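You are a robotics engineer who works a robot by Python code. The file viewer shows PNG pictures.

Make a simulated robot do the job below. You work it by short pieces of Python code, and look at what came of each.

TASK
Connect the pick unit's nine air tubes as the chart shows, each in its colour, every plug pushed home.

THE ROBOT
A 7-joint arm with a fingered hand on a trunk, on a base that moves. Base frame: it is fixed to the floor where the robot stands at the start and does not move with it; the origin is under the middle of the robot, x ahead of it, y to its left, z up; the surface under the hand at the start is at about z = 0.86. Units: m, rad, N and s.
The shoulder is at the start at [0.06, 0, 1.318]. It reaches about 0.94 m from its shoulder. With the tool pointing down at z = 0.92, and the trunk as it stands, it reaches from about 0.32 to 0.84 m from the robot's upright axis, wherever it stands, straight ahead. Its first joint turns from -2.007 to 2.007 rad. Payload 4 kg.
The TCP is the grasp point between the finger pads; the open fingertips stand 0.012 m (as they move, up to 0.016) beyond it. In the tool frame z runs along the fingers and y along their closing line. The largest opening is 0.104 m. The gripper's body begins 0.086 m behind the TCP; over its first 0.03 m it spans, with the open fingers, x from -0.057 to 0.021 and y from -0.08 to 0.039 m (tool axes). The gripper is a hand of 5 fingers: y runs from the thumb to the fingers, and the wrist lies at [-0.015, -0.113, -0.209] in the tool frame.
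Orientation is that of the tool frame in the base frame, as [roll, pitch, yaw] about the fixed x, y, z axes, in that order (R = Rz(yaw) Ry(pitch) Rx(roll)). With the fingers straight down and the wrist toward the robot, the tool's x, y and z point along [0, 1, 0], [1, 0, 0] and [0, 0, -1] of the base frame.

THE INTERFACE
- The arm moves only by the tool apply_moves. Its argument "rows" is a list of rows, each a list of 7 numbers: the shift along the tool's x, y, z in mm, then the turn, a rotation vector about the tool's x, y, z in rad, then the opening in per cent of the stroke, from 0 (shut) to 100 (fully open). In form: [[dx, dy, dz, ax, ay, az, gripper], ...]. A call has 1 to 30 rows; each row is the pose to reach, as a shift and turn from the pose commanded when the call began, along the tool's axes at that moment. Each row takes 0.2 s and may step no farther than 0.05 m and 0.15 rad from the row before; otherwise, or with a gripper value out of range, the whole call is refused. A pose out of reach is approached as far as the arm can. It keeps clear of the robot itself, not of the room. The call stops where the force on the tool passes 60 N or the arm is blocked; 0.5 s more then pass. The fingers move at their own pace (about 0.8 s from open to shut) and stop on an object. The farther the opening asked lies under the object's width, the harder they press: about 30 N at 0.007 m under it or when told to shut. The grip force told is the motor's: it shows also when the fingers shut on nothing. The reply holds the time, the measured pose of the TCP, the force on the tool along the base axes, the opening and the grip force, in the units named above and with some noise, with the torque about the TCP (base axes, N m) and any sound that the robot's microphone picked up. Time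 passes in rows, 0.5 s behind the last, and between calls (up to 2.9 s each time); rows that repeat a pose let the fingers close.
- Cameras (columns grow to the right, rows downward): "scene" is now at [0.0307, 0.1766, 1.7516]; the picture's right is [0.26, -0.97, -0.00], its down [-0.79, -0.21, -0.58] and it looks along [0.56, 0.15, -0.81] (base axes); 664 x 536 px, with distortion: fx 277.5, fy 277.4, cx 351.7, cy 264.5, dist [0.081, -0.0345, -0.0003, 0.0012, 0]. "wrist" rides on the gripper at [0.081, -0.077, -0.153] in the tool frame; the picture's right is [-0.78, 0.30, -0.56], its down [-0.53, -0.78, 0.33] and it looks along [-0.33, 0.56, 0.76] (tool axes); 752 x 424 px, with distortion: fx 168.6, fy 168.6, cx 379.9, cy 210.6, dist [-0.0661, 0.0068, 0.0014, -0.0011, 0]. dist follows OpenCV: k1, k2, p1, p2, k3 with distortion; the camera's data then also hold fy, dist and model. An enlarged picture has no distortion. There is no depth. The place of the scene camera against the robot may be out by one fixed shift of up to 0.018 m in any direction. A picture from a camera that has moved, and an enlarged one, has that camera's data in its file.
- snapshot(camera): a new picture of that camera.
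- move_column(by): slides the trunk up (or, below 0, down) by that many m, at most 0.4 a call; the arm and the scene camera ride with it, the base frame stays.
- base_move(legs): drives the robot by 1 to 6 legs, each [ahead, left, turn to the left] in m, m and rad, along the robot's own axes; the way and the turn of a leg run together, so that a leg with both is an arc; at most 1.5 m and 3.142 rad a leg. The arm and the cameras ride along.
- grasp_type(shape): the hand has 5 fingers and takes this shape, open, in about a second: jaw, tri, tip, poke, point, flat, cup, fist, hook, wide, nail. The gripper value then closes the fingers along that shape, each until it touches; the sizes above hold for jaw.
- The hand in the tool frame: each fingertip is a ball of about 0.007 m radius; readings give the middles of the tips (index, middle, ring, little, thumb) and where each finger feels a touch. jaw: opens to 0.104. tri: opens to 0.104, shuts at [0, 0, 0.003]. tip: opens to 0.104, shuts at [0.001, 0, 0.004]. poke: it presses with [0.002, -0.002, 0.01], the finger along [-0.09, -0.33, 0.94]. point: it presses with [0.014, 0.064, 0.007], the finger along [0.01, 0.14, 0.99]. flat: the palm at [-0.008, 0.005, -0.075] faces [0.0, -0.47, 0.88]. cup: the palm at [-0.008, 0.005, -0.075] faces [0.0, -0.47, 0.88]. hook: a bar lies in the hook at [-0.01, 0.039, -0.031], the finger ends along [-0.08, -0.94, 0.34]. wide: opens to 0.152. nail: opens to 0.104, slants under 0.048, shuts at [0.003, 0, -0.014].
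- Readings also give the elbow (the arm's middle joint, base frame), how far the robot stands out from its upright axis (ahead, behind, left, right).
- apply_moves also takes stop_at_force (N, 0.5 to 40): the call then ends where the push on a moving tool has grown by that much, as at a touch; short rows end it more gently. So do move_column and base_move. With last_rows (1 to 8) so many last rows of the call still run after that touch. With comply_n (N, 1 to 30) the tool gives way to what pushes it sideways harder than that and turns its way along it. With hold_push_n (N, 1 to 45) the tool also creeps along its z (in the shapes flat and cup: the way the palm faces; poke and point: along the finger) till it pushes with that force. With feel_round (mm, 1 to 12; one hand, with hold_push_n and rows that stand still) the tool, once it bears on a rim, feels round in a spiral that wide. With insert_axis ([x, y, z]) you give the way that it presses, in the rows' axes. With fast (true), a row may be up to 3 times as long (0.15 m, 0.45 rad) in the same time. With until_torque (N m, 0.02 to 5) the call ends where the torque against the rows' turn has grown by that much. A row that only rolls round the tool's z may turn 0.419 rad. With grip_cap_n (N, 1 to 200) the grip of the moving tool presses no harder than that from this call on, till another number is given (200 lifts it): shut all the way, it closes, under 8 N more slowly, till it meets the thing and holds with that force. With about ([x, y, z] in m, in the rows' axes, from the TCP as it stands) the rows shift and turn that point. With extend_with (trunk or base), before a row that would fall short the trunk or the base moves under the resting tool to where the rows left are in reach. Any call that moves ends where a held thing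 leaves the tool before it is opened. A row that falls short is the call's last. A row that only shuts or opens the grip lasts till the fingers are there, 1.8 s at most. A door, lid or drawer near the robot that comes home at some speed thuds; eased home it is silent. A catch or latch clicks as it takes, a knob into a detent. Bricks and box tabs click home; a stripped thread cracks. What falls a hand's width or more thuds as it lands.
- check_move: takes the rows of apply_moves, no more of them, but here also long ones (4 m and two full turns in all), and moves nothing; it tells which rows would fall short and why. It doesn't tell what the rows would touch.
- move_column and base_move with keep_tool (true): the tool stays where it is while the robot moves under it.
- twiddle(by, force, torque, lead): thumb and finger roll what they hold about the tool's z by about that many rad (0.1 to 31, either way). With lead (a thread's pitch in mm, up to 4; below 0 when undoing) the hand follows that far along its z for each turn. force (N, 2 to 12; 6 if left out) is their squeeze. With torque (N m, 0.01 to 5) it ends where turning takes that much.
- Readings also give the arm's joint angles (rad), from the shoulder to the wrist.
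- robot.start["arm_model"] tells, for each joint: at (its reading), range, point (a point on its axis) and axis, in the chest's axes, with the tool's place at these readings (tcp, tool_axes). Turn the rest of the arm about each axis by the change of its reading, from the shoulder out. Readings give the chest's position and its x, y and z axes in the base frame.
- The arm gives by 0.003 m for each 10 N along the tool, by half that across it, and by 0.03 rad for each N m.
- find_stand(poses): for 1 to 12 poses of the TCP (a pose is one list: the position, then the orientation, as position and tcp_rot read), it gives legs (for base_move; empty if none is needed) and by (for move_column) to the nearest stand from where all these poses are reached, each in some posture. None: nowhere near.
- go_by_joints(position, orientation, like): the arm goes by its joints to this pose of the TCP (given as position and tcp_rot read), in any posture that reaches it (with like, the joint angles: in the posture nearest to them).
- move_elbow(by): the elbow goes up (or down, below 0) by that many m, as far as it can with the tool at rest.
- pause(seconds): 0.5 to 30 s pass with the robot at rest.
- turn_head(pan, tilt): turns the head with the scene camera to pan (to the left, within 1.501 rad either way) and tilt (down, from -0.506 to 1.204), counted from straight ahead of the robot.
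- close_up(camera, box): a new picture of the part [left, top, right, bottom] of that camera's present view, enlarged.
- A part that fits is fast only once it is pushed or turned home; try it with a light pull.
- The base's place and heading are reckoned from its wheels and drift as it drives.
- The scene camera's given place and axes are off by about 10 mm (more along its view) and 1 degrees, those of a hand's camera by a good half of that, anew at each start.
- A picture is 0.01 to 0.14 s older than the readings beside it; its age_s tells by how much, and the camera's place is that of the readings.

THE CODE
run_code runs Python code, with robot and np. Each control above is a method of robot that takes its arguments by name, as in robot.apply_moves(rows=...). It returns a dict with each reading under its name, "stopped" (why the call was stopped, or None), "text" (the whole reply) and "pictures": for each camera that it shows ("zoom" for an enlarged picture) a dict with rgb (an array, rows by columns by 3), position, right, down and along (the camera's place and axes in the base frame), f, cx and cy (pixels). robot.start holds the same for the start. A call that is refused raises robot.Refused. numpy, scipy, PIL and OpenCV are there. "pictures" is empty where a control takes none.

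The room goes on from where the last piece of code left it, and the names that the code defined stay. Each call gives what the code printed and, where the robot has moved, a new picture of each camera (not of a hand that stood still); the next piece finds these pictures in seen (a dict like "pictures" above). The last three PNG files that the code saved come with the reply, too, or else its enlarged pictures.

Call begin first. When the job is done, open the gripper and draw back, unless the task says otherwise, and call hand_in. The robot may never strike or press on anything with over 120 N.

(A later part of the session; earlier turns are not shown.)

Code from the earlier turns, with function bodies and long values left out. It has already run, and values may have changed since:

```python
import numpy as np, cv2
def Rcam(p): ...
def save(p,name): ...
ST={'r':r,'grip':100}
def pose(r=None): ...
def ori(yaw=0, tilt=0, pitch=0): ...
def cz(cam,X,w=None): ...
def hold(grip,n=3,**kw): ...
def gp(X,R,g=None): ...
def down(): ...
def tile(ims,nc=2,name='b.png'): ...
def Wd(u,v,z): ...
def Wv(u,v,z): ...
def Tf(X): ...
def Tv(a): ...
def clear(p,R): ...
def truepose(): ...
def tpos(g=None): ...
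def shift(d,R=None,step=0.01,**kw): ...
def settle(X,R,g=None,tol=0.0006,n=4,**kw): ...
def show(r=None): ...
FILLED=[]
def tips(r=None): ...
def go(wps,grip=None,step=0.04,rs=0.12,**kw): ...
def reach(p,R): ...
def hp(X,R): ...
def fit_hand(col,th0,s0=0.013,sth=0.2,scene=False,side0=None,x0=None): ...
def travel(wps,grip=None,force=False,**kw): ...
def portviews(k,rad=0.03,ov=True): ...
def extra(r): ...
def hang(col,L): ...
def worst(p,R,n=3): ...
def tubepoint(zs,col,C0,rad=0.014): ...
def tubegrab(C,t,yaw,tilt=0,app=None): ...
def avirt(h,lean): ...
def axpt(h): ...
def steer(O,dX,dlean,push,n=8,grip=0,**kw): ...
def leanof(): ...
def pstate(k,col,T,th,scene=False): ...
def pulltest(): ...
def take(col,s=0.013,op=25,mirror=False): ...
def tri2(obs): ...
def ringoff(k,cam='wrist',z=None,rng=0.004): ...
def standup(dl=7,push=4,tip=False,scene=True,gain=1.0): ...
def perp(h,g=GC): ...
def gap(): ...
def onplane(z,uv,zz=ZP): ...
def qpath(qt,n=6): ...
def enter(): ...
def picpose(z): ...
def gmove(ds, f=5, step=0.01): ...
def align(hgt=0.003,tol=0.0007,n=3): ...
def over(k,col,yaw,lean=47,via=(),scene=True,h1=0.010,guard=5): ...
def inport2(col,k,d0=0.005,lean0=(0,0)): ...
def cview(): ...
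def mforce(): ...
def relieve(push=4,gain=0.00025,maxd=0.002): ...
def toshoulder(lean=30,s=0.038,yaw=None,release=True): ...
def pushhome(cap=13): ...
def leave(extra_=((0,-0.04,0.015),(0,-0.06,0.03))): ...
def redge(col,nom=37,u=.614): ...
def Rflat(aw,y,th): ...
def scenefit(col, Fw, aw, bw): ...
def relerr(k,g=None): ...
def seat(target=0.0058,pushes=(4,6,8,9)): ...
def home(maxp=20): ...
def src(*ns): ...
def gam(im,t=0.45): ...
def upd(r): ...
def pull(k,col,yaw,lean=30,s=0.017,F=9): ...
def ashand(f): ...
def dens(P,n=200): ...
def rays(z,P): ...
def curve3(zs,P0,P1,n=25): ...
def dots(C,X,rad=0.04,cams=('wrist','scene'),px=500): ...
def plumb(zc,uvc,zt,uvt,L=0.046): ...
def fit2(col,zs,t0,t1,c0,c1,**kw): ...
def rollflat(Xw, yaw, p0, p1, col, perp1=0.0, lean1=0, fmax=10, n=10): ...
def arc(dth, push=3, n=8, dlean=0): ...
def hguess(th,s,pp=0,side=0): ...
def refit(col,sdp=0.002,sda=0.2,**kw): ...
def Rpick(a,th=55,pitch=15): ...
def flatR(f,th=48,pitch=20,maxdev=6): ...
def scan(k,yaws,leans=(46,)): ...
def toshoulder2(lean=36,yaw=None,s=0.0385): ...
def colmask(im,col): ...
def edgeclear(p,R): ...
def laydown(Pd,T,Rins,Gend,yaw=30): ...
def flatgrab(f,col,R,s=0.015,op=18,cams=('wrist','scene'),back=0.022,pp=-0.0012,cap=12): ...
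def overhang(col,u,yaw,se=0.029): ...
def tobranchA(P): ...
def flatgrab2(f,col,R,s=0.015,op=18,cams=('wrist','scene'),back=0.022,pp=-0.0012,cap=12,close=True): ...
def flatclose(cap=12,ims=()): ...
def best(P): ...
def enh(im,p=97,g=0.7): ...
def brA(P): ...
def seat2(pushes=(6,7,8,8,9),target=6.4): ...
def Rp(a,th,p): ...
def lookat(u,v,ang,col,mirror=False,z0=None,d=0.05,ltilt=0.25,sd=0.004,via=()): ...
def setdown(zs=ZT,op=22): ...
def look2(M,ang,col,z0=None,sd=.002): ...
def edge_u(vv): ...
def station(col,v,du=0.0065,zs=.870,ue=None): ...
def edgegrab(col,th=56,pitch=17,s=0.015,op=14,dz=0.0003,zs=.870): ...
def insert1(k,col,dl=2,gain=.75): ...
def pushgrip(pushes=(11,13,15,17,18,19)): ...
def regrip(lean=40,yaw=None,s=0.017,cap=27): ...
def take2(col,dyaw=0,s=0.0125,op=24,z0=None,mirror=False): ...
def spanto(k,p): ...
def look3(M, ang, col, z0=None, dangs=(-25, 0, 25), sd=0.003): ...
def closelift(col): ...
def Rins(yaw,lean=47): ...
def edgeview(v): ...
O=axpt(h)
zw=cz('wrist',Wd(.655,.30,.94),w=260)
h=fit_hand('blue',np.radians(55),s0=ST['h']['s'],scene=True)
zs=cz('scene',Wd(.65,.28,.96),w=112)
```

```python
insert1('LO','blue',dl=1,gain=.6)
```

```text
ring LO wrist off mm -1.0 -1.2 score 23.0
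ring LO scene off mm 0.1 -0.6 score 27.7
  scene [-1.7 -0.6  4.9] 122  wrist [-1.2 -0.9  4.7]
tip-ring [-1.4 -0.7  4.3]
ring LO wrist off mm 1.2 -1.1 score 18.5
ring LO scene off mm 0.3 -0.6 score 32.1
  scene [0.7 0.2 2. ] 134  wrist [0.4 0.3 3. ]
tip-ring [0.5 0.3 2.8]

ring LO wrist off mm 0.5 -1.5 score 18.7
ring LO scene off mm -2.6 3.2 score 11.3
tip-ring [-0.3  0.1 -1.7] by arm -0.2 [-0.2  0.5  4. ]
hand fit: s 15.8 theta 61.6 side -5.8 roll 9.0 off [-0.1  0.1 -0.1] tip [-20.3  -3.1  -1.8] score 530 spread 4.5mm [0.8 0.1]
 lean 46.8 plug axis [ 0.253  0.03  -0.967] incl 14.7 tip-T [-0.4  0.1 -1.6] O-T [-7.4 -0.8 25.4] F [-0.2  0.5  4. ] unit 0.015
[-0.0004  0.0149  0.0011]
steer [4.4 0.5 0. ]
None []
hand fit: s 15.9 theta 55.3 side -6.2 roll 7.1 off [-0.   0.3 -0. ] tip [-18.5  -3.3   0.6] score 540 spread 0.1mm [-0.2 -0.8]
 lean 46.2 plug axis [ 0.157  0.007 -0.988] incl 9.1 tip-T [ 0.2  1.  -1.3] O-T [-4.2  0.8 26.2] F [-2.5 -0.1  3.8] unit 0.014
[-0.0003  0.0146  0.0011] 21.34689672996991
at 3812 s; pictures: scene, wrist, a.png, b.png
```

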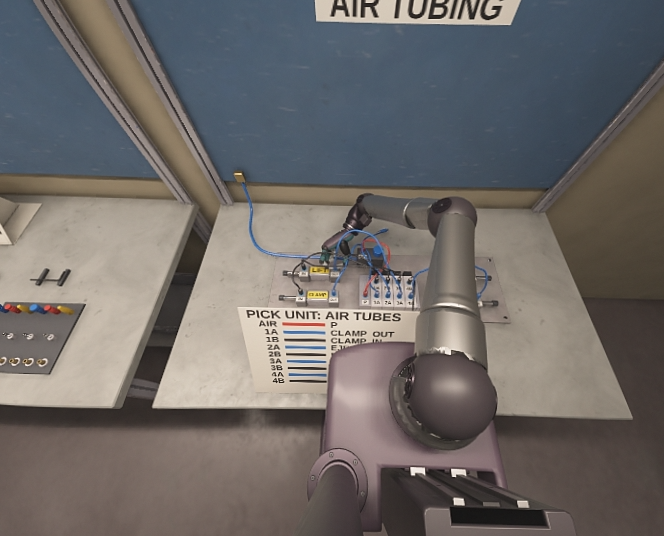

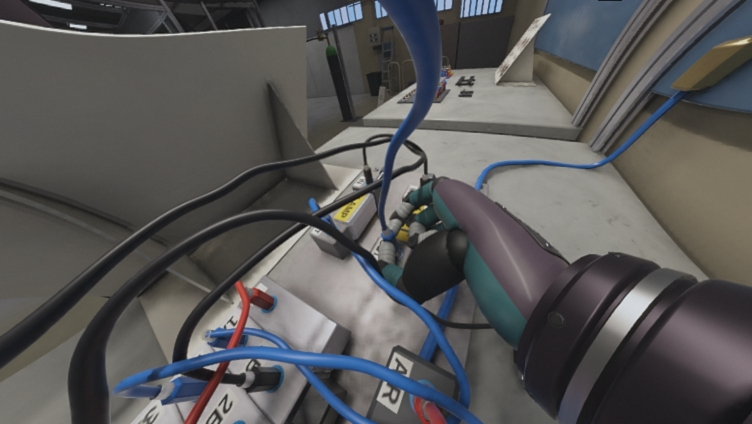

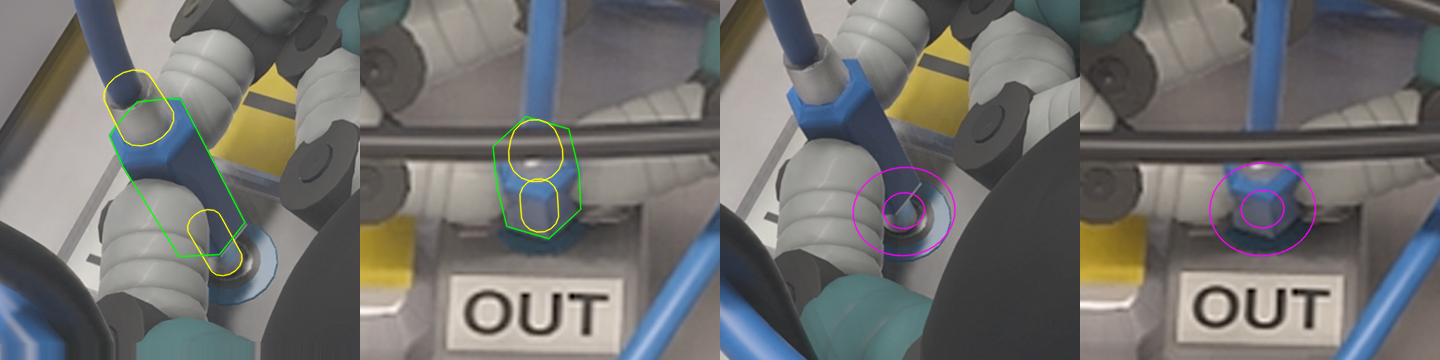

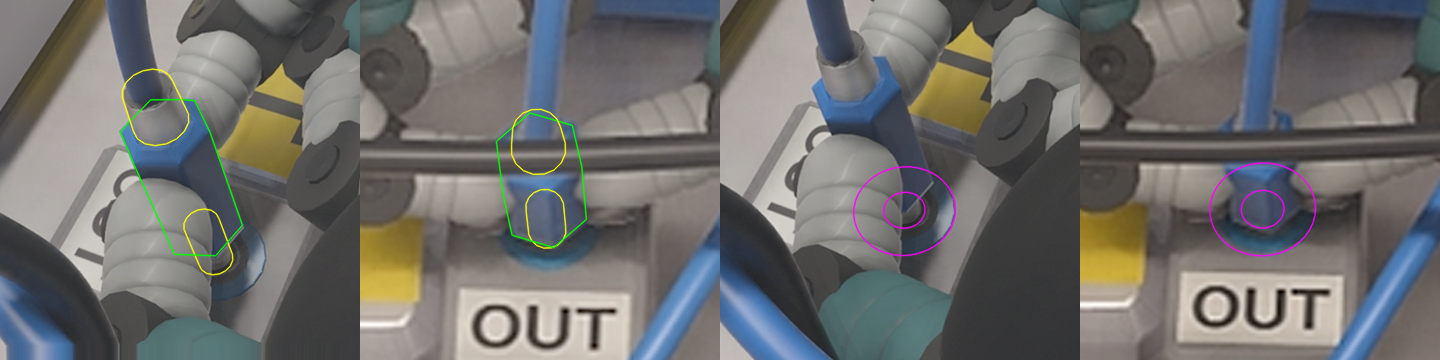

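```python
h=standup(dl=2,push=4.5,gain=.75,tip=True);print(np.round(perp(h),4),gap());tile(h['ims']+portviews('LO'),4,'a.png')
pt,Rt=truepose();aw=Tv(Rt@h['a']);inc=np.degrees(np.arccos(-aw[2]))
if inc<5: print(seat2())
```

```text
steer [3.3 0.2 0. ]
None []
hand fit: s 15.9 theta 43.8 side -5.5 roll 4.1 off [-0.7  0.5 -0.6] tip [-14.8  -2.6   4.8] score 541 spread 0.3mm [ 0.2 -0.5]
 lean 44.4 plug axis [-0.009 -0.005 -1.   ] incl 0.6 tip-T [-0.3  0.9 -3.3] O-T [-0.   1.1 24.6] F [-4.  -0.2  5.1] unit 0.012
[0.0001 0.0144 0.0014] 20.849940047875435
6 [-2.7  1.   4.6] gap 20.8 [-0.9  0.2 -4.2]
7 [-3.3 -0.5  6.5] gap 20.8 [-1.8  1.3 -4.7]
8 [-2.5  0.3  7. ] gap 20.8 [-2.2  1.4 -5. ]
8 [-2.1 -0.1  7.5] gap 20.8 [-1.6  1.2 -6. ]
9 [-1.5 -0.1  7.8] gap 20.8 [-1.7  1.2 -6.4]
hand fit: s 15.3 theta 47.5 side -6.6 roll 3.2 off [-0.8  0.2 -0.8] tip [-15.7  -3.3   2.9] score 541 spread 0.7mm [ 0.2 -0.7]
 lean 44.3 plug axis [ 0.059 -0.016 -0.998] incl 3.5 tip-T [ 0.4  0.7 -5.7] O-T [-1.3  1.1 21.5] F [-1.6 -0.3  7.2] unit 0.01
[-0.0003  0.0138  0.0012]
-5.683306875945537
at 3822 s; pictures: scene, wrist, a.png, b.png
```

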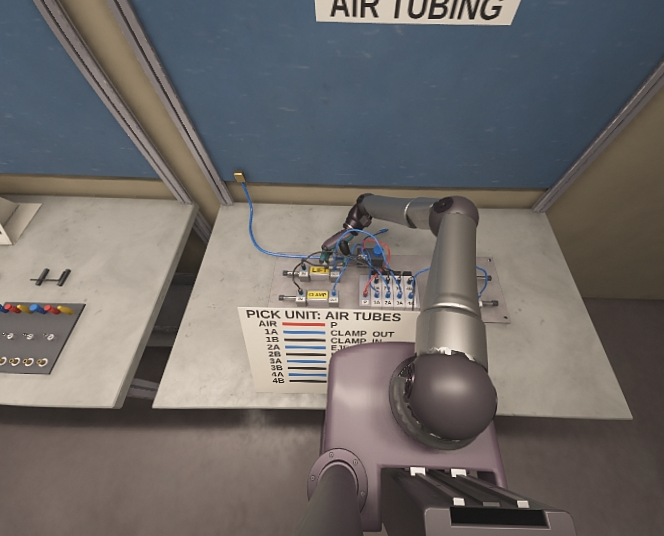

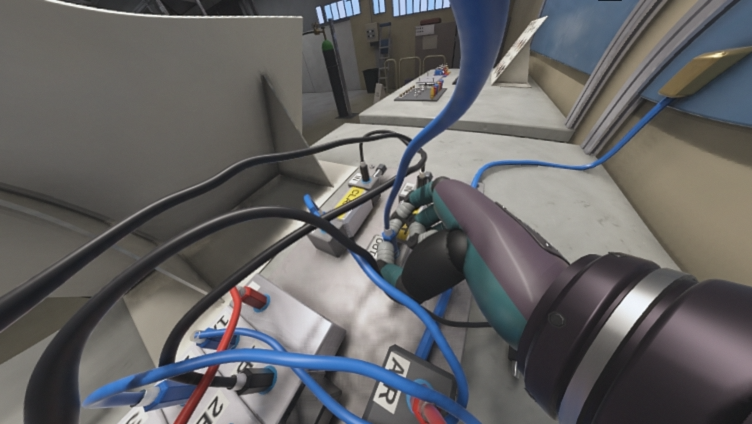

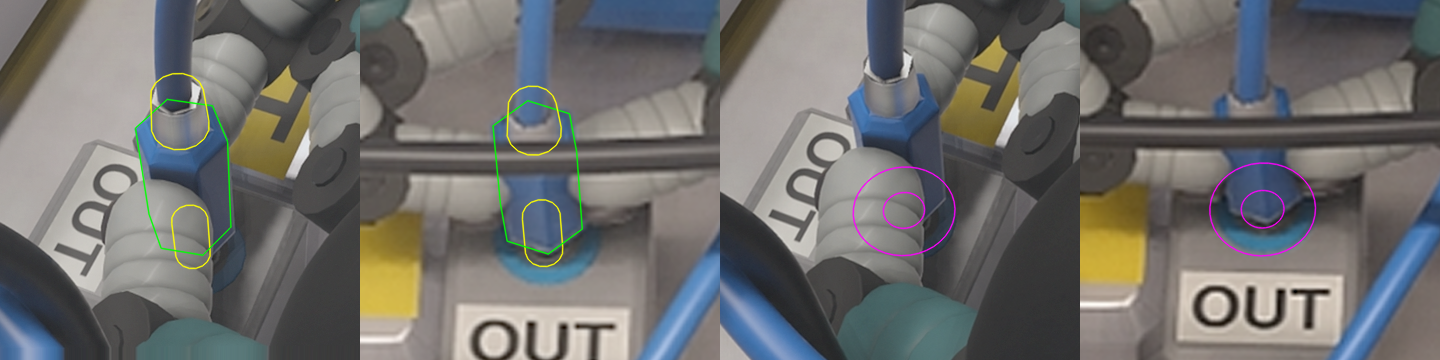

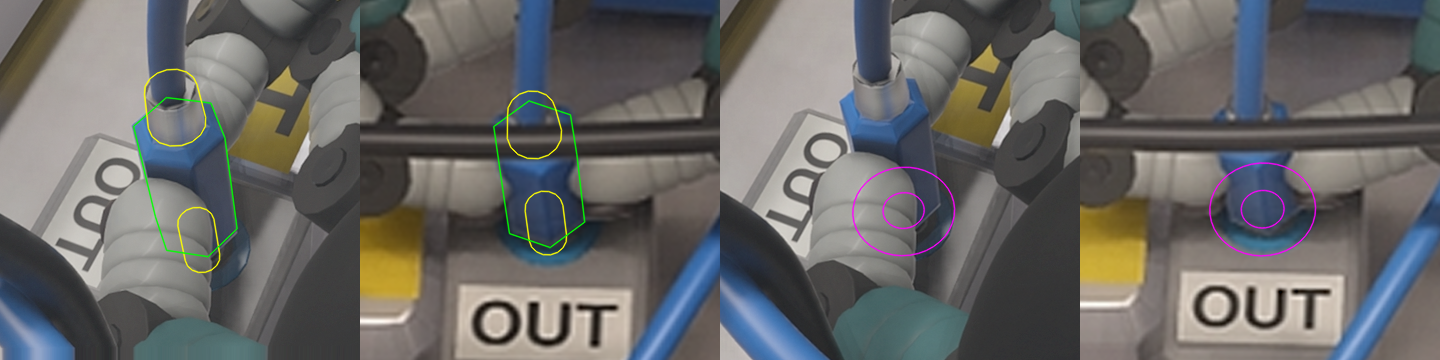

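```python
for d,p in [((0.0008,0),9),((0,0),10)]:
    r=steer(axpt(ST['h']),Wv(d[0],d[1],0),np.radians(0.7),p,n=3);r=hold(0,2,hold_push_n=p,insert_axis=down());e=Tv(tpos(axpt(ST['h']))-ST['T'])*1000
    print(p,Tv(mforce()).round(1),'gap %.1f'%gap(),e.round(1),extra(r))
    if e[2]<19.5 or gap()<19.5: break
h=pstate('LO','blue',ST['T'],np.radians(leanof()+2),scene=True)
regrip()
```

```text
9 [-3.4  1.5  8.5] gap 21.1 [-1.1  1.1 21.9] []
10 [-3.7  0.2  9.6] gap 21.2 [-0.8  1.  20.6] []
hand fit: s 15.7 theta 45.4 side -6.9 roll 3.9 off [-1.   0.8 -0.8] tip [-15.1  -3.1   3.8] score 517 spread 0.6mm [-0.1 -0.5]
 lean 43.0 plug axis [ 0.044 -0.018 -0.999] incl 2.7 tip-T [ 0.4  0.9 -7.1] O-T [-0.8  1.4 20.6] F [-3.   1.  10.2] unit 0.008
LO depth 6.6 mm, top leans u -2.5 v 0.7 deg, roll -5, off [-0.  -0.4] score 551
{'chart': 0.22, 'wall': 0.118, 'table': 0.057, 'unit': 0.008, 'plugs': 0.034}
LO depth 9.1 mm, top leans u -1.5 v 2.8 deg, roll -7, off [-0.7 -0.9] score 483
corr [-0.2  0.5  0. ]
w 0.0072 gf 8.0 F [-0.1, 0.8, 0.8] i [3.5, 9.1, -12.6] t [2.2, -12.6, -15.2] touch [1.4, 4.5, -9.8] [1.1, -7.2, -13.9] 
w 0.0065 gf 16.3 F [1.3, 0.6, 0.0] i [5.4, 10.4, -13.8] t [3.2, -12.7, -14.6] touch [2.6, 5.9, -9.2] [0.2, -6.7, -11.9] 
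w 0.0057 gf 27.4 F [0.6, -0.4, 2.9] i [3.9, 9.6, -13.8] t [2.0, -12.4, -15.1] touch [0.1, 4.2, -8.3] [-1.5, -7.4, -9.5] 
hand fit: s 19.2 theta 41.3 side -1.0 roll 7.2 off [0.1 0.7 0.1] tip [-17.5  -1.2   9.1] score 485 spread 5.1mm [-0.7 -0.6]
[-0.0004  0.0194  0.0008]
at 3833 s; pictures: scene, wrist, a.png
```

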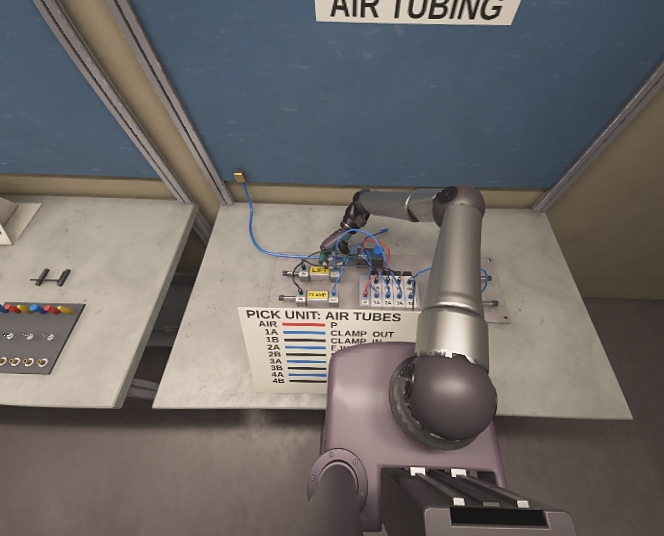

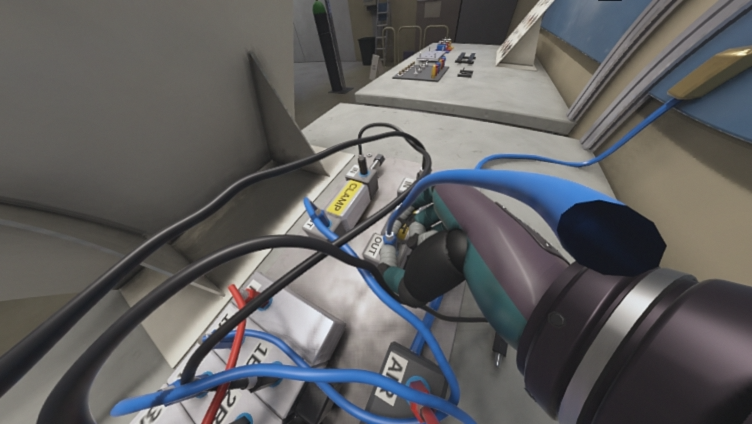

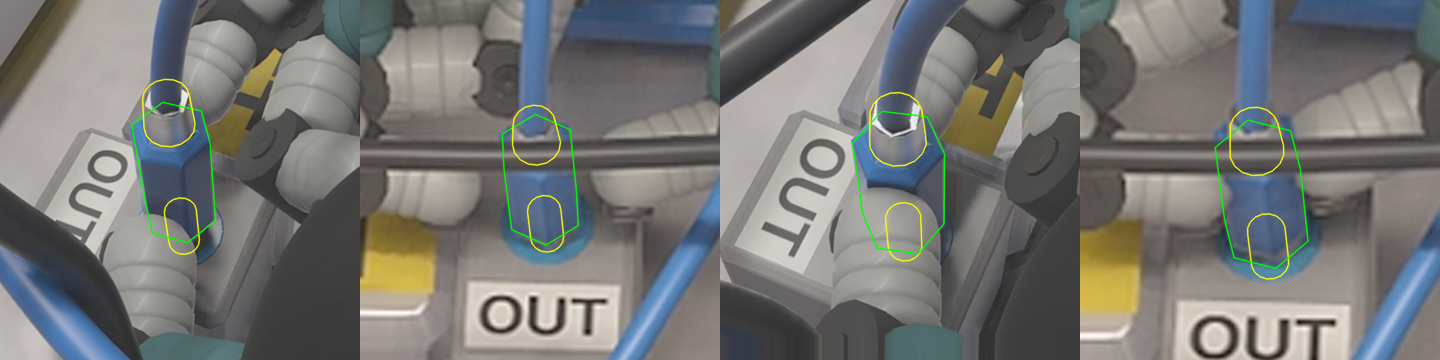

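```python
ok=pushgrip((8,12,15,18,20,21));print(ok)
if ok:
    r=hold(0,4,hold_push_n=16,insert_axis=down());print(Tv(r['force']).round(1),(Tv(tpos(ST['h']['tip'])-ST['T'])*1000).round(1))
```

```text
8 [] [-0.7  1.1  6.5] gap 22.1 w 5.8 gf 27.0 [ 0.2  1.6 -8.9]
12 [] [ 1.3 -0.6  9.9] gap 22.6 w 5.7 gf 26.6 [-0.6  1.5 -8.8]
15 [] [ 1.4  0.9 11.6] gap 23.0 w 6.6 gf 26.8 [ 0.9  2.6 -9.9]
18 [] [ 0.7  0.3 11.9] gap 22.0 w 6.5 gf 26.9 [ -0.1   2.4 -12.3]
  !! 3836.9 heard: snap
20 ['heard: snap'] [ 1.3  1.2 15.1] gap 22.0 w 6.5 gf 27.2 [  2.4   1.3 -15.1]
hand fit: s 16.8 theta 40.6 side -1.3 roll -5.2 off [0.1 0.7 0.1] tip [-13.9  -2.    7.2] score 590 spread 0.3mm [ 0.5 -0.8]
 lean 40.1 plug axis [ 0.013 -0.022 -1.   ] incl 1.5 tip-T [  1.    0.3 -11.3] O-T [ 0.7  1.  17.4] F [ 1.3  1.2 15.1] unit 0.008
[0.0008 0.0156 0.0001]
True
[ 1.6  0.2 16.1] [  1.    0.4 -11.5]
at 3838 s; pictures: scene, wrist, b.png
```

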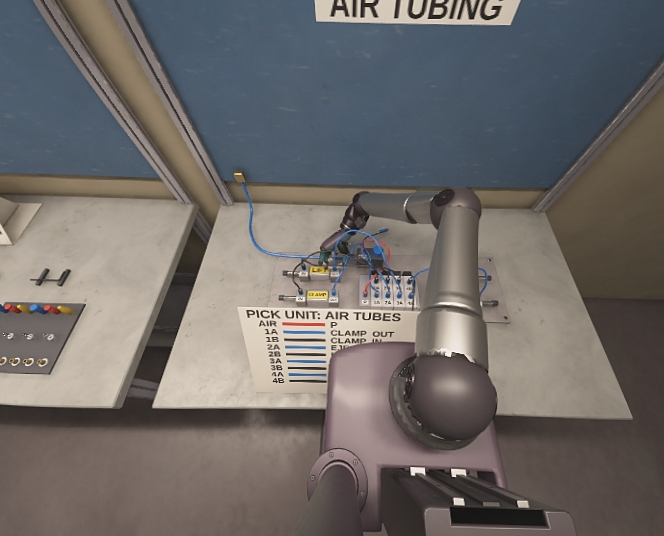

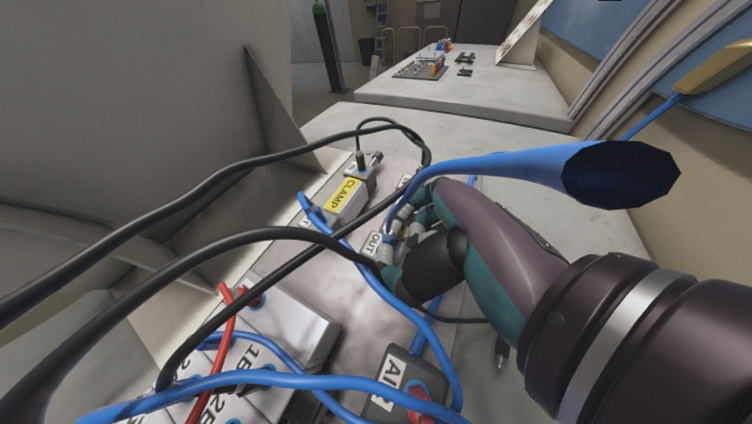

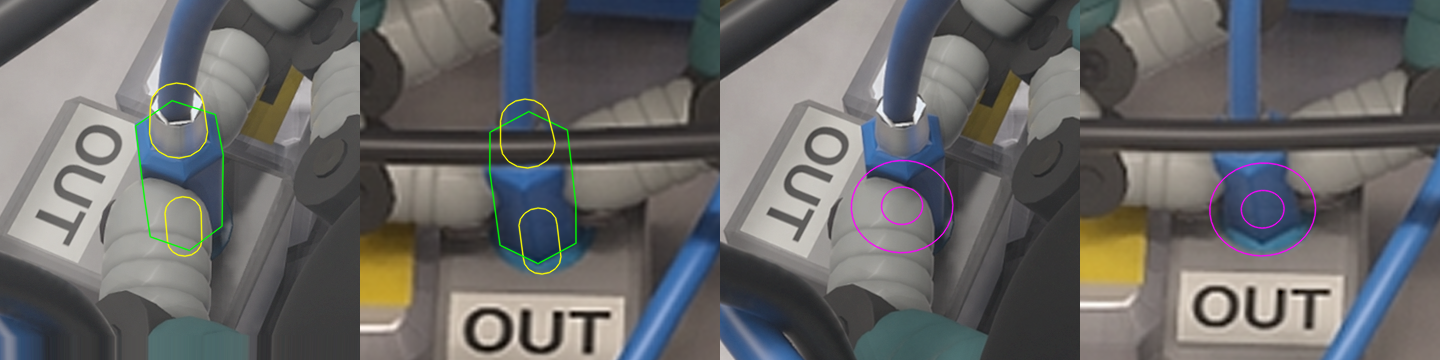

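```python
shift(Wv(0,0,0.003),step=0.002);hold(20,3);FILLED.append('LO')
gmove([(.022,.003,.004),(.025,.02,.008)],f=3,step=0.006);show();print(clear(*pose()))
zs=cz('scene',Wd(.66,.25,1.0),w=130);save(zs['rgb'],'a.png')
```

```text
G [0.691  0.3208 0.9396] F [-0.4, -0.6, 0.4] elbow [0.59  0.075 1.265] arm-chart 0.105 q [0.086, 1.669, 0.82, 0.752, -0.175, 1.442, -1.236] 
{'chart': 0.267, 'wall': 0.07, 'table': 0.065, 'unit': 0.03, 'plugs': 0.036}
at 3844 s; pictures: scene, wrist, a.png
```

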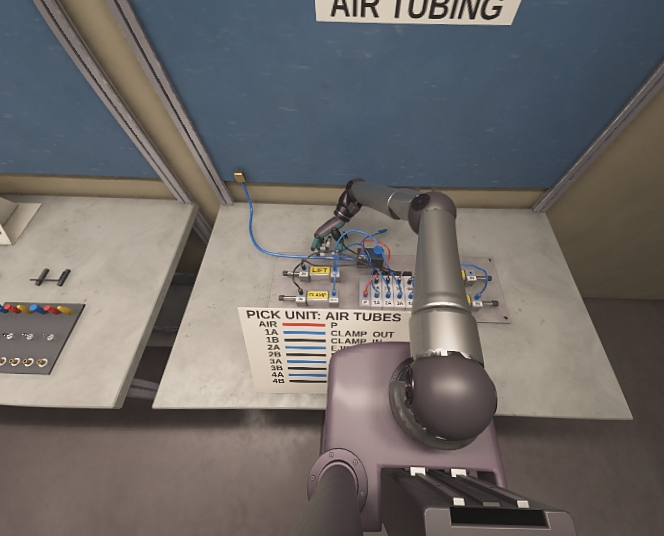

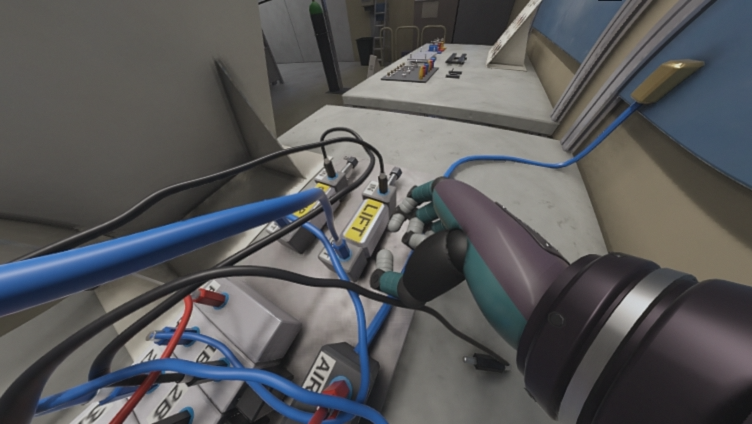

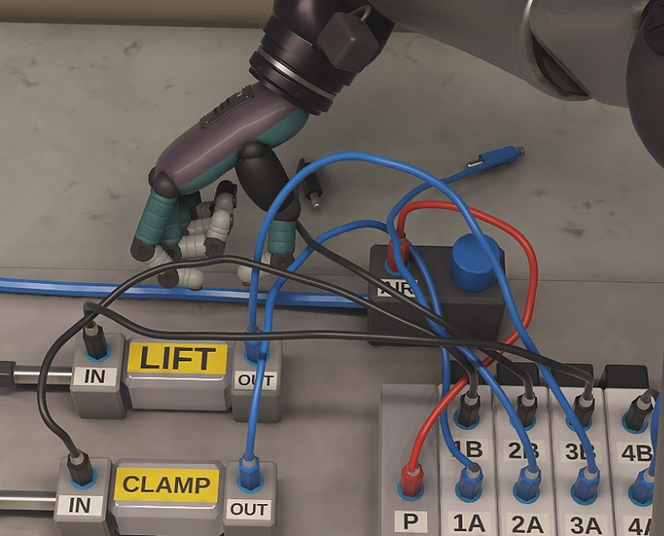

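```python
gmove([(.015,.03,.01),(.01,0,.14)],f=3,step=0.012)
W=[gp(Wd(.78,.30,1.16),ori(np.radians(75),np.radians(20))),gp(Wd(.84,.14,1.16),ori(np.radians(50),np.radians(5))),gp(Wd(.85,.06,1.0),ori(np.radians(45),np.radians(5))),gp(Wd(.855,.075,.935),ori(np.radians(45),np.radians(5)))]
print([clear(*p) for p in W],[round(reach(*p),3) for p in W])
travel(W,grip=45,step=0.02,stop_at_force=3);upd(robot.pause(seconds=0.5));show()
z=cz('wrist',Wd(.835,.13,.87),w=220);save(enh(z['rgb']),'a.png');zs=cz('scene',Wd(.76,.18,.92),w=112);save(zs['rgb'],'b.png')
```

```text
[{'chart': 0.331, 'wall': 0.084, 'table': 0.294, 'unit': 0.222, 'plugs': 0.201}, {'chart': 0.326, 'wall': 0.061, 'table': 0.294, 'unit': 0.223, 'plugs': 0.231}, {'chart': 0.277, 'wall': 0.053, 'table': 0.134, 'unit': 0.151, 'plugs': 0.197}, {'chart': 0.28, 'wall': 0.048, 'table': 0.069, 'unit': 0.106, 'plugs': 0.154}] [np.float64(0.593), np.float64(0.559), np.float64(0.582), np.float64(0.598)]
G [0.8547 0.0735 0.9352] F [0.6, -0.1, -0.1] elbow [ 0.527 -0.095  1.34 ] arm-chart 0.159 q [0.611, 1.447, 0.733, 1.105, -0.171, 0.534, -1.152]
at 3877 s; pictures: scene, wrist, a.png, b.png
```

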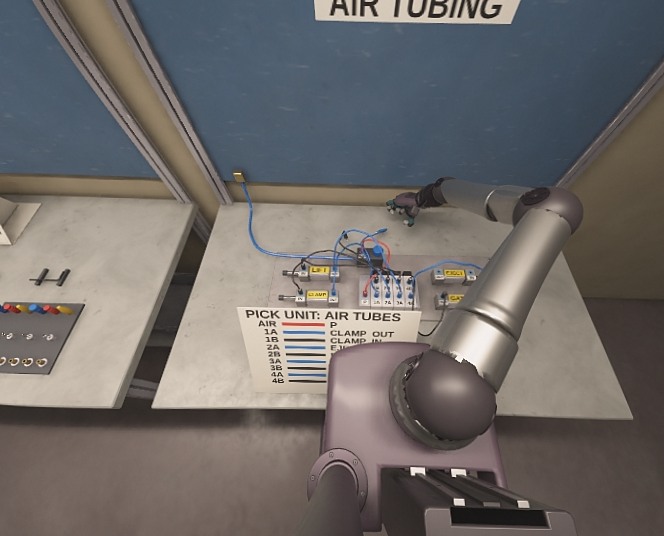

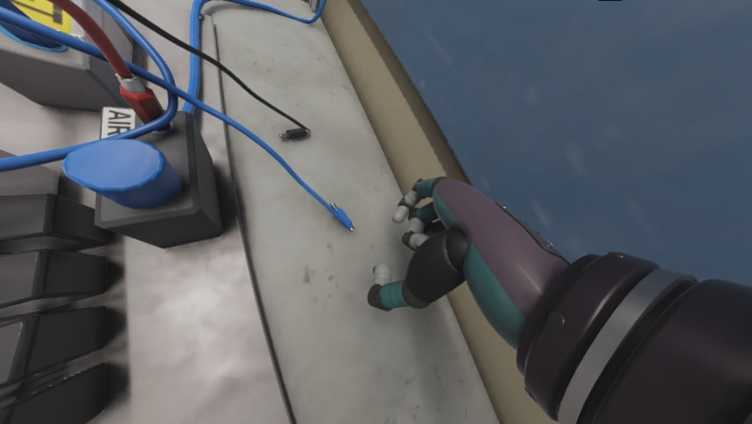

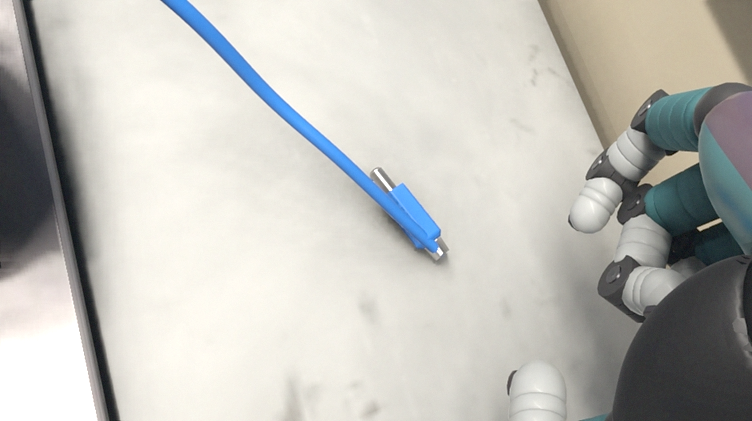

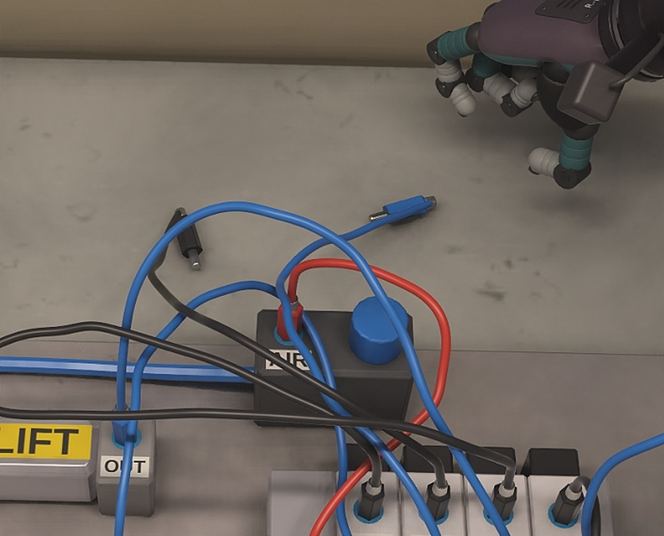

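```python
for z_ in (zs,z): z_['Rc']=Rcam(z_)
print('collar',onplane(z,(443,257),.866),onplane(zs,(436,202),.866),'tip',onplane(z,(374,170),.866),onplane(zs,(370,218),.866))
X,D=curve3((zs,z),[(432,203),(385,220),(350,235),(320,243),(298,258)],[(436,248),(380,197),(320,142),(265,92),(205,30),(170,0)],n=8);print(np.c_[X,D].round(3))
for uv in [(380,197),(320,142),(265,92),(205,30)]: print([onplane(z,uv,zz).round(3).tolist() for zz in (.866,.875,.89)])
```

```text
collar [0.852  0.1063 0.866 ] [0.8519 0.1059 0.866 ] tip [0.8357 0.15   0.866 ] [0.8376 0.1496 0.866 ]
[[0.848 0.11  0.871 0.001]
 [0.823 0.127 0.898 0.   ]
 [0.813 0.139 0.902 0.   ]
 [0.807 0.151 0.899 0.   ]
 [0.795 0.164 0.908 0.   ]
 [0.782 0.177 0.919 0.   ]
 [0.776 0.189 0.919 0.002]
 [0.774 0.199 0.91  0.   ]]
[[0.834, 0.138, 0.866], [0.831, 0.135, 0.875], [0.825, 0.13, 0.89]]
[[0.818, 0.166, 0.866], [0.815, 0.162, 0.875], [0.811, 0.155, 0.89]]
[[0.803, 0.191, 0.866], [0.801, 0.185, 0.875], [0.798, 0.177, 0.89]]
[[0.788, 0.22, 0.866], [0.787, 0.214, 0.875], [0.785, 0.203, 0.89]]
at 3877 s; pictures: none, as the robot has not moved
```

```python
R=ori(np.radians(92),np.radians(-8),np.radians(3))
travel([gp(Wd(.84,.12,.94),R)],grip=50,step=0.012,stop_at_force=3);hold(50,2)
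IT=np.array(ST['r']['fingertips'][0]);print(IT)
for uv in [(.832,.172),(.820,.150),(.89,.1155),(.887,.089)]:
    P=gp(Wd(uv[0],uv[1],.8695),R,IT);print(uv,clear(*P),round(reach(*P),3),Tf(P[0]+R@[.081,-.077,-.153]).round(3))
settle(Wd(.835,.174,.885),R,g=IT,stop_at_force=2.5,n=2)
r=shift(np.array([0,0,-0.018]),step=0.002,stop_at_force=1.5);print((r['stopped'] or '')[:20],Tf(tpos(IT)))
zI=tpos(IT)[2]+(0.0012 if r['stopped'] else 0.0005)
z1=cz('wrist',Wd(.84,.135,.87),w=200)
for uv in [(.822,.160),(.821,.148)]:
    settle(Wd(uv[0],uv[1],zI),R,g=IT,stop_at_force=3,n=1)
z2=cz('wrist',Wd(.84,.135,.87),w=200);print(Tf(tpos(IT)))
save(enh(z1['rgb']),'a.png');save(enh(z2['rgb']),'b.png')
```

```text
[-0.0007  0.0332 -0.0112]
(0.832, 0.172) {'chart': 0.279, 'wall': 0.09, 'table': 0.006, 'unit': 0.067, 'plugs': 0.095} 0.624 [0.734 0.066 1.004]
(0.82, 0.15) {'chart': 0.269, 'wall': 0.102, 'table': 0.006, 'unit': 0.068, 'plugs': 0.093} 0.616 [0.722 0.044 1.004]
(0.89, 0.1155) {'chart': 0.34, 'wall': 0.032, 'table': 0.006, 'unit': 0.119, 'plugs': 0.164} 0.686 [0.792 0.009 1.004]
(0.887, 0.089) {'chart': 0.343, 'wall': 0.035, 'table': 0.006, 'unit': 0.118, 'plugs': 0.17} 0.689 [ 0.789 -0.017  1.004]
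stopped in row 10: t [0.836  0.1718 0.868 ]
[0.8216 0.1478 0.8695]
at 3889 s; pictures: scene, wrist, a.png, b.png
```

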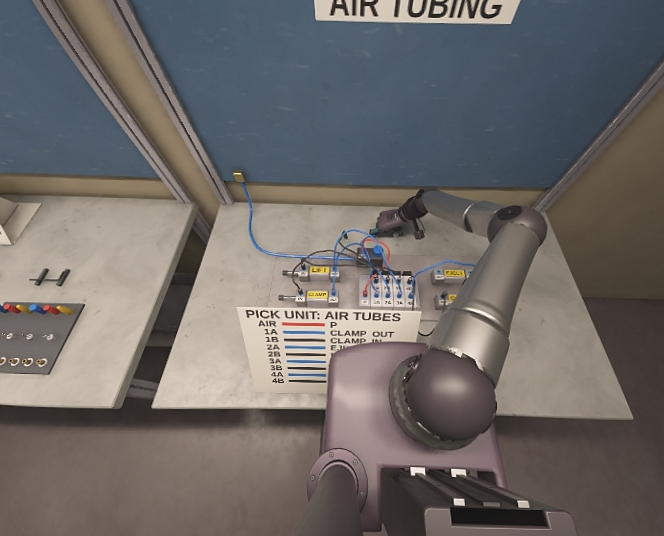

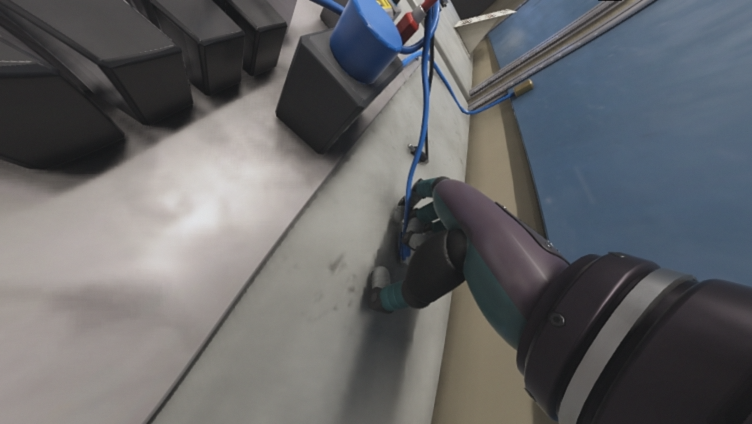

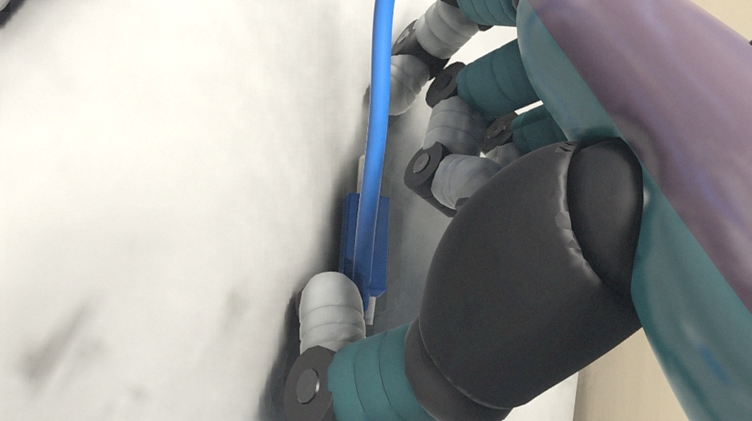

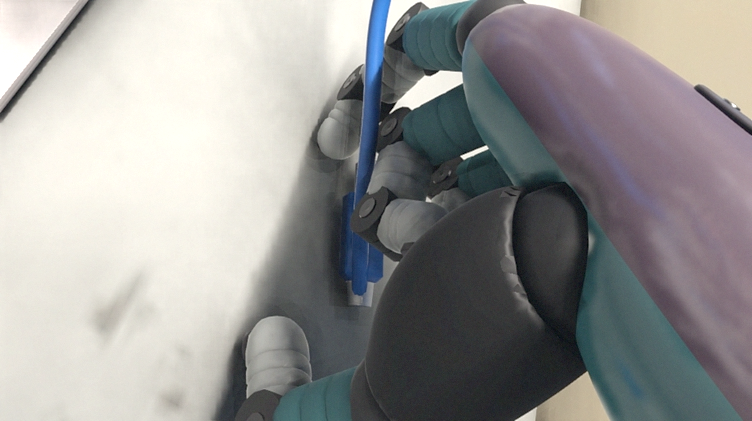

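```python
c=onplane(z2,(361,303),.866);print(c,onplane(z2,(356,163),.866))
def arc(c,phi,r=0.037,o=0.0095): p=np.radians(phi);return Wd(c[0]+r*np.cos(p)-o*np.sin(p),c[1]+r*np.sin(p)+o*np.cos(p),zI)
settle(arc(c,120),R,g=IT,stop_at_force=3,n=1)
go([gp(arc(c,p),R,IT) for p in (105,90,75,60,45)],step=0.005,stop_at_force=3);print(Tf(tpos(IT)))
z2=cz('wrist',Wd(.86,.125,.87),w=200);save(enh(z2['rgb']),'a.png');zs=cz('scene',Wd(.85,.12,.88),w=112);save(zs['rgb'],'b.png')
```

```text
[0.8538 0.1085 0.866 ] [0.8337 0.1479 0.866 ]
[0.8732 0.1425 0.8679]
at 3893 s; pictures: scene, wrist, a.png, b.png
```

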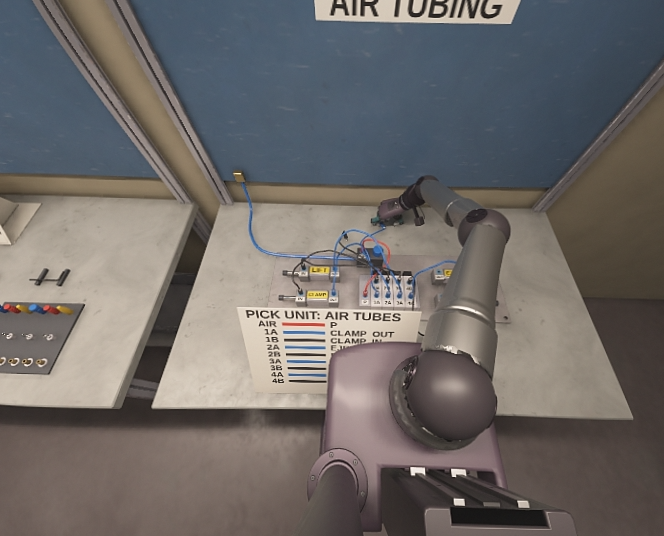

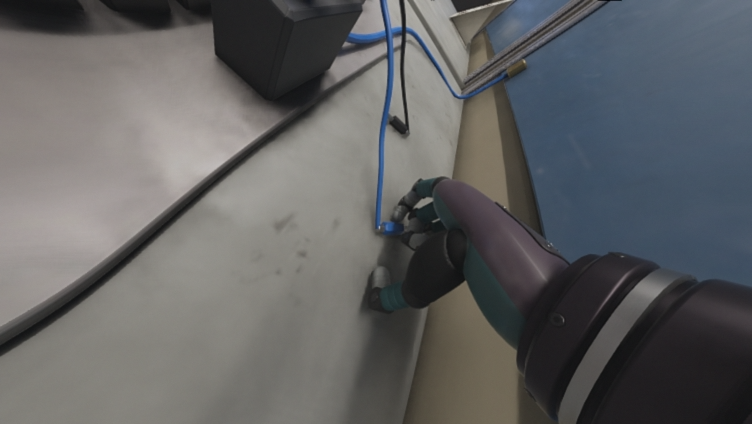

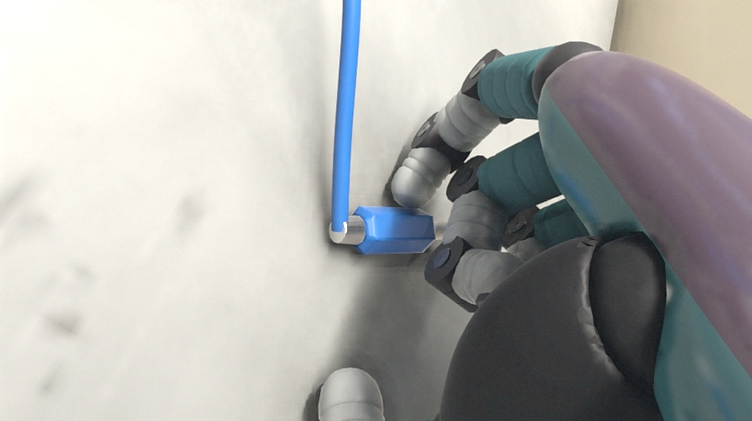

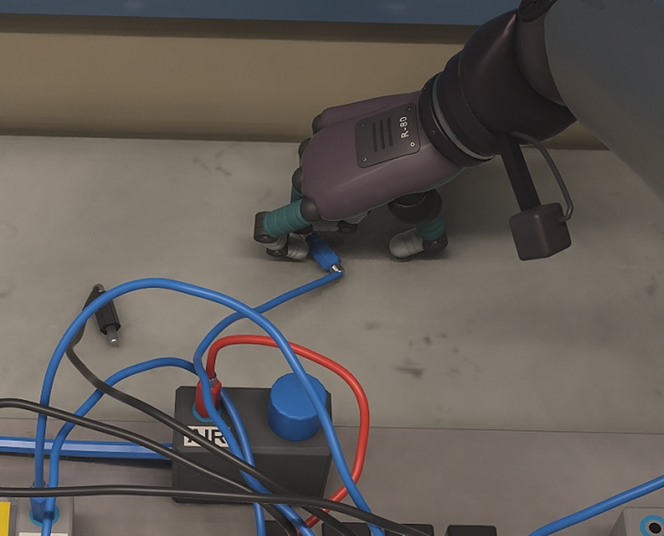

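```python
c=onplane(z2,(335,233),.866);print(c)
zI+=0.0008
go([gp(arc(c,p,r=0.029,o=0.0135),R,IT) for p in (25,10,-5,-20,-32)],step=0.005,stop_at_force=3);print(Tf(tpos(IT)),clear(*pose()))
gmove([(0,0.003,0.0),(-.004,0,.025)],f=3)
travel([gp(Wd(.866,.097,.905),ori(np.radians(58)))],grip=35,step=0.01,stop_at_force=3);upd(robot.pause(seconds=0.5));show()
z=cz('wrist',Wd(.865,.10,.87),w=160);save(enh(z['rgb']),'a.png')
im=look3((c[0]+.017,c[1]-.011),-32,'blue',dangs=(-15,0,15),sd=0.004);tile([im],4)
```

```text
[0.854  0.1129 0.866 ]
[0.8856 0.1098 0.8706] {'chart': 0.338, 'wall': 0.034, 'table': 0.007, 'unit': 0.119, 'plugs': 0.164}
G [0.8663 0.097  0.9065] F [0.2, 0.6, -0.3] elbow [ 0.543 -0.077  1.303] arm-chart 0.139 q [0.543, 1.552, 0.778, 0.969, -0.227, 0.616, -1.363] 
fit mid [0.8736 0.1045 0.866 ] ang -49.6 el 0.0 score 0.90 476
at 3900 s; pictures: scene, wrist, a.png, b.png
```

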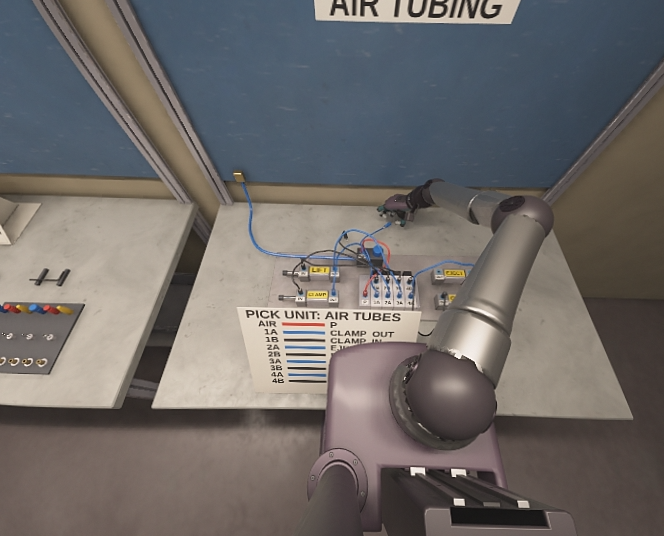

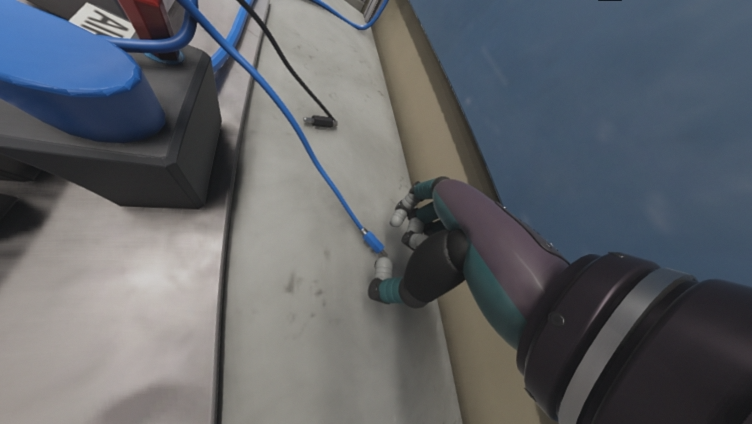

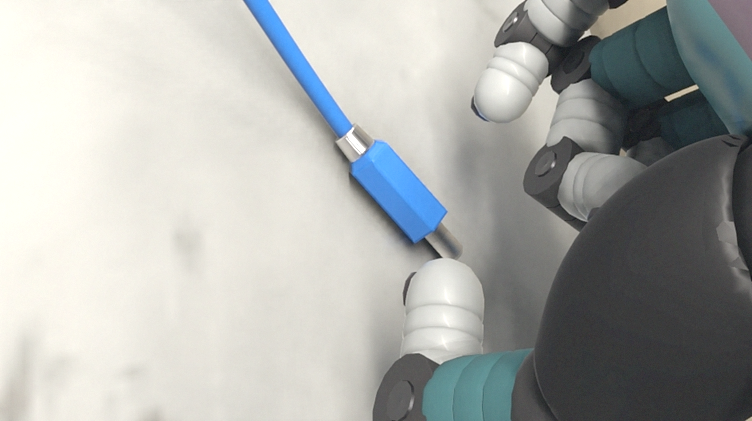

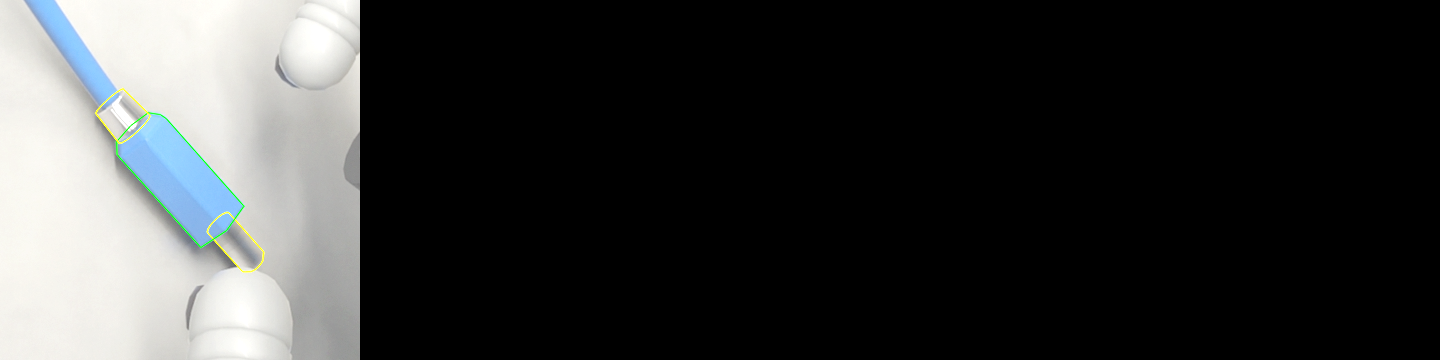

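```python
take2('blue',dyaw=2,s=0.0125,op=22);O=axpt(ST['h']);tips();show()
W=[gp(Wd(.865,.12,.95),ori(np.radians(50)),O),gp(Wd(.85,.15,1.06),ori(np.radians(70)),O)]
print([spanto('A2',p) for p in W],[clear(*p)['wall'] for p in W],[round(reach(*p),3) for p in W])
travel(W,step=0.01,stop_at_force=2.5);tips();show()
zs=cz('scene',Wd(.69,.19,1.0),w=125);zw=cz('wrist',Wd(.68,.2,1.0),w=330);save(zs['rgb'],'a.png');save(enh(zw['rgb']),'c.png')
```

```text
fit mid [0.8725 0.1052 0.866 ] ang -49.5 el 0.0 score 0.78 384
moved [-1.1  0.7  0. ]
w 0.0095 gf 4.9 F [-0.9, -0.6, 3.1] i [3.5, 10.7, -13.6] t [3.4, -13.0, -14.4] touch [4.5, 7.7, -11.6] [2.6, -7.8, -13.2] 
G-C [0.7 0.9 2.1]
w 0.0074 gf 5.5 F [0.0, 0.2, -0.1] i [4.4, 9.4, -14.1] t [3.4, -13.0, -14.4] touch [1.9, 4.9, -10.7] [1.5, -7.5, -10.5] 
w 0.007 gf 8.1 F [-0.2, 0.0, -0.4] i [4.4, 9.4, -14.1] t [2.5, -13.2, -15.8] touch [0.5, 4.6, -9.2] [0.6, -8.4, -9.6] 
hand fit: s 12.3 theta 94.4 side 1.7 roll 29.6 off [-0.4 -0.8  4.5] tip [-21.2  -2.  -12.3] score 563 spread 0.1mm 
[ 0.0039  0.0124 -0.0012]
w 0.007 gf 8.1 F [-0.2, 0.0, -0.4] i [4.4, 9.4, -14.1] t [2.5, -13.2, -15.8] touch [0.5, 4.6, -9.2] [0.6, -8.4, -9.6] 
G [0.8735 0.1033 0.8803] F [-0.2, 0.0, -0.4] elbow [ 0.55  -0.064  1.305] arm-chart 0.137 q [0.501, 1.548, 0.681, 1.037, -0.175, 0.36, -1.141] 
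[0.314, 0.319] [0.039, 0.052] [np.float64(0.59), np.float64(0.591)]
w 0.0066 gf 8.2 F [0.8, 0.1, -0.1] i [4.4, 9.4, -14.1] t [2.5, -13.2, -15.8] touch [1.9, 3.7, -9.6] [2.0, -8.4, -9.4] 
G [0.8532 0.1511 1.0659] F [0.8, 0.1, -0.1] elbow [ 0.53  -0.061  1.41 ] arm-chart 0.181 q [0.522, 1.241, 0.845, 1.124, -0.201, 0.826, -1.306]
at 3919 s; pictures: scene, wrist, b.png, a.png, c.png
```

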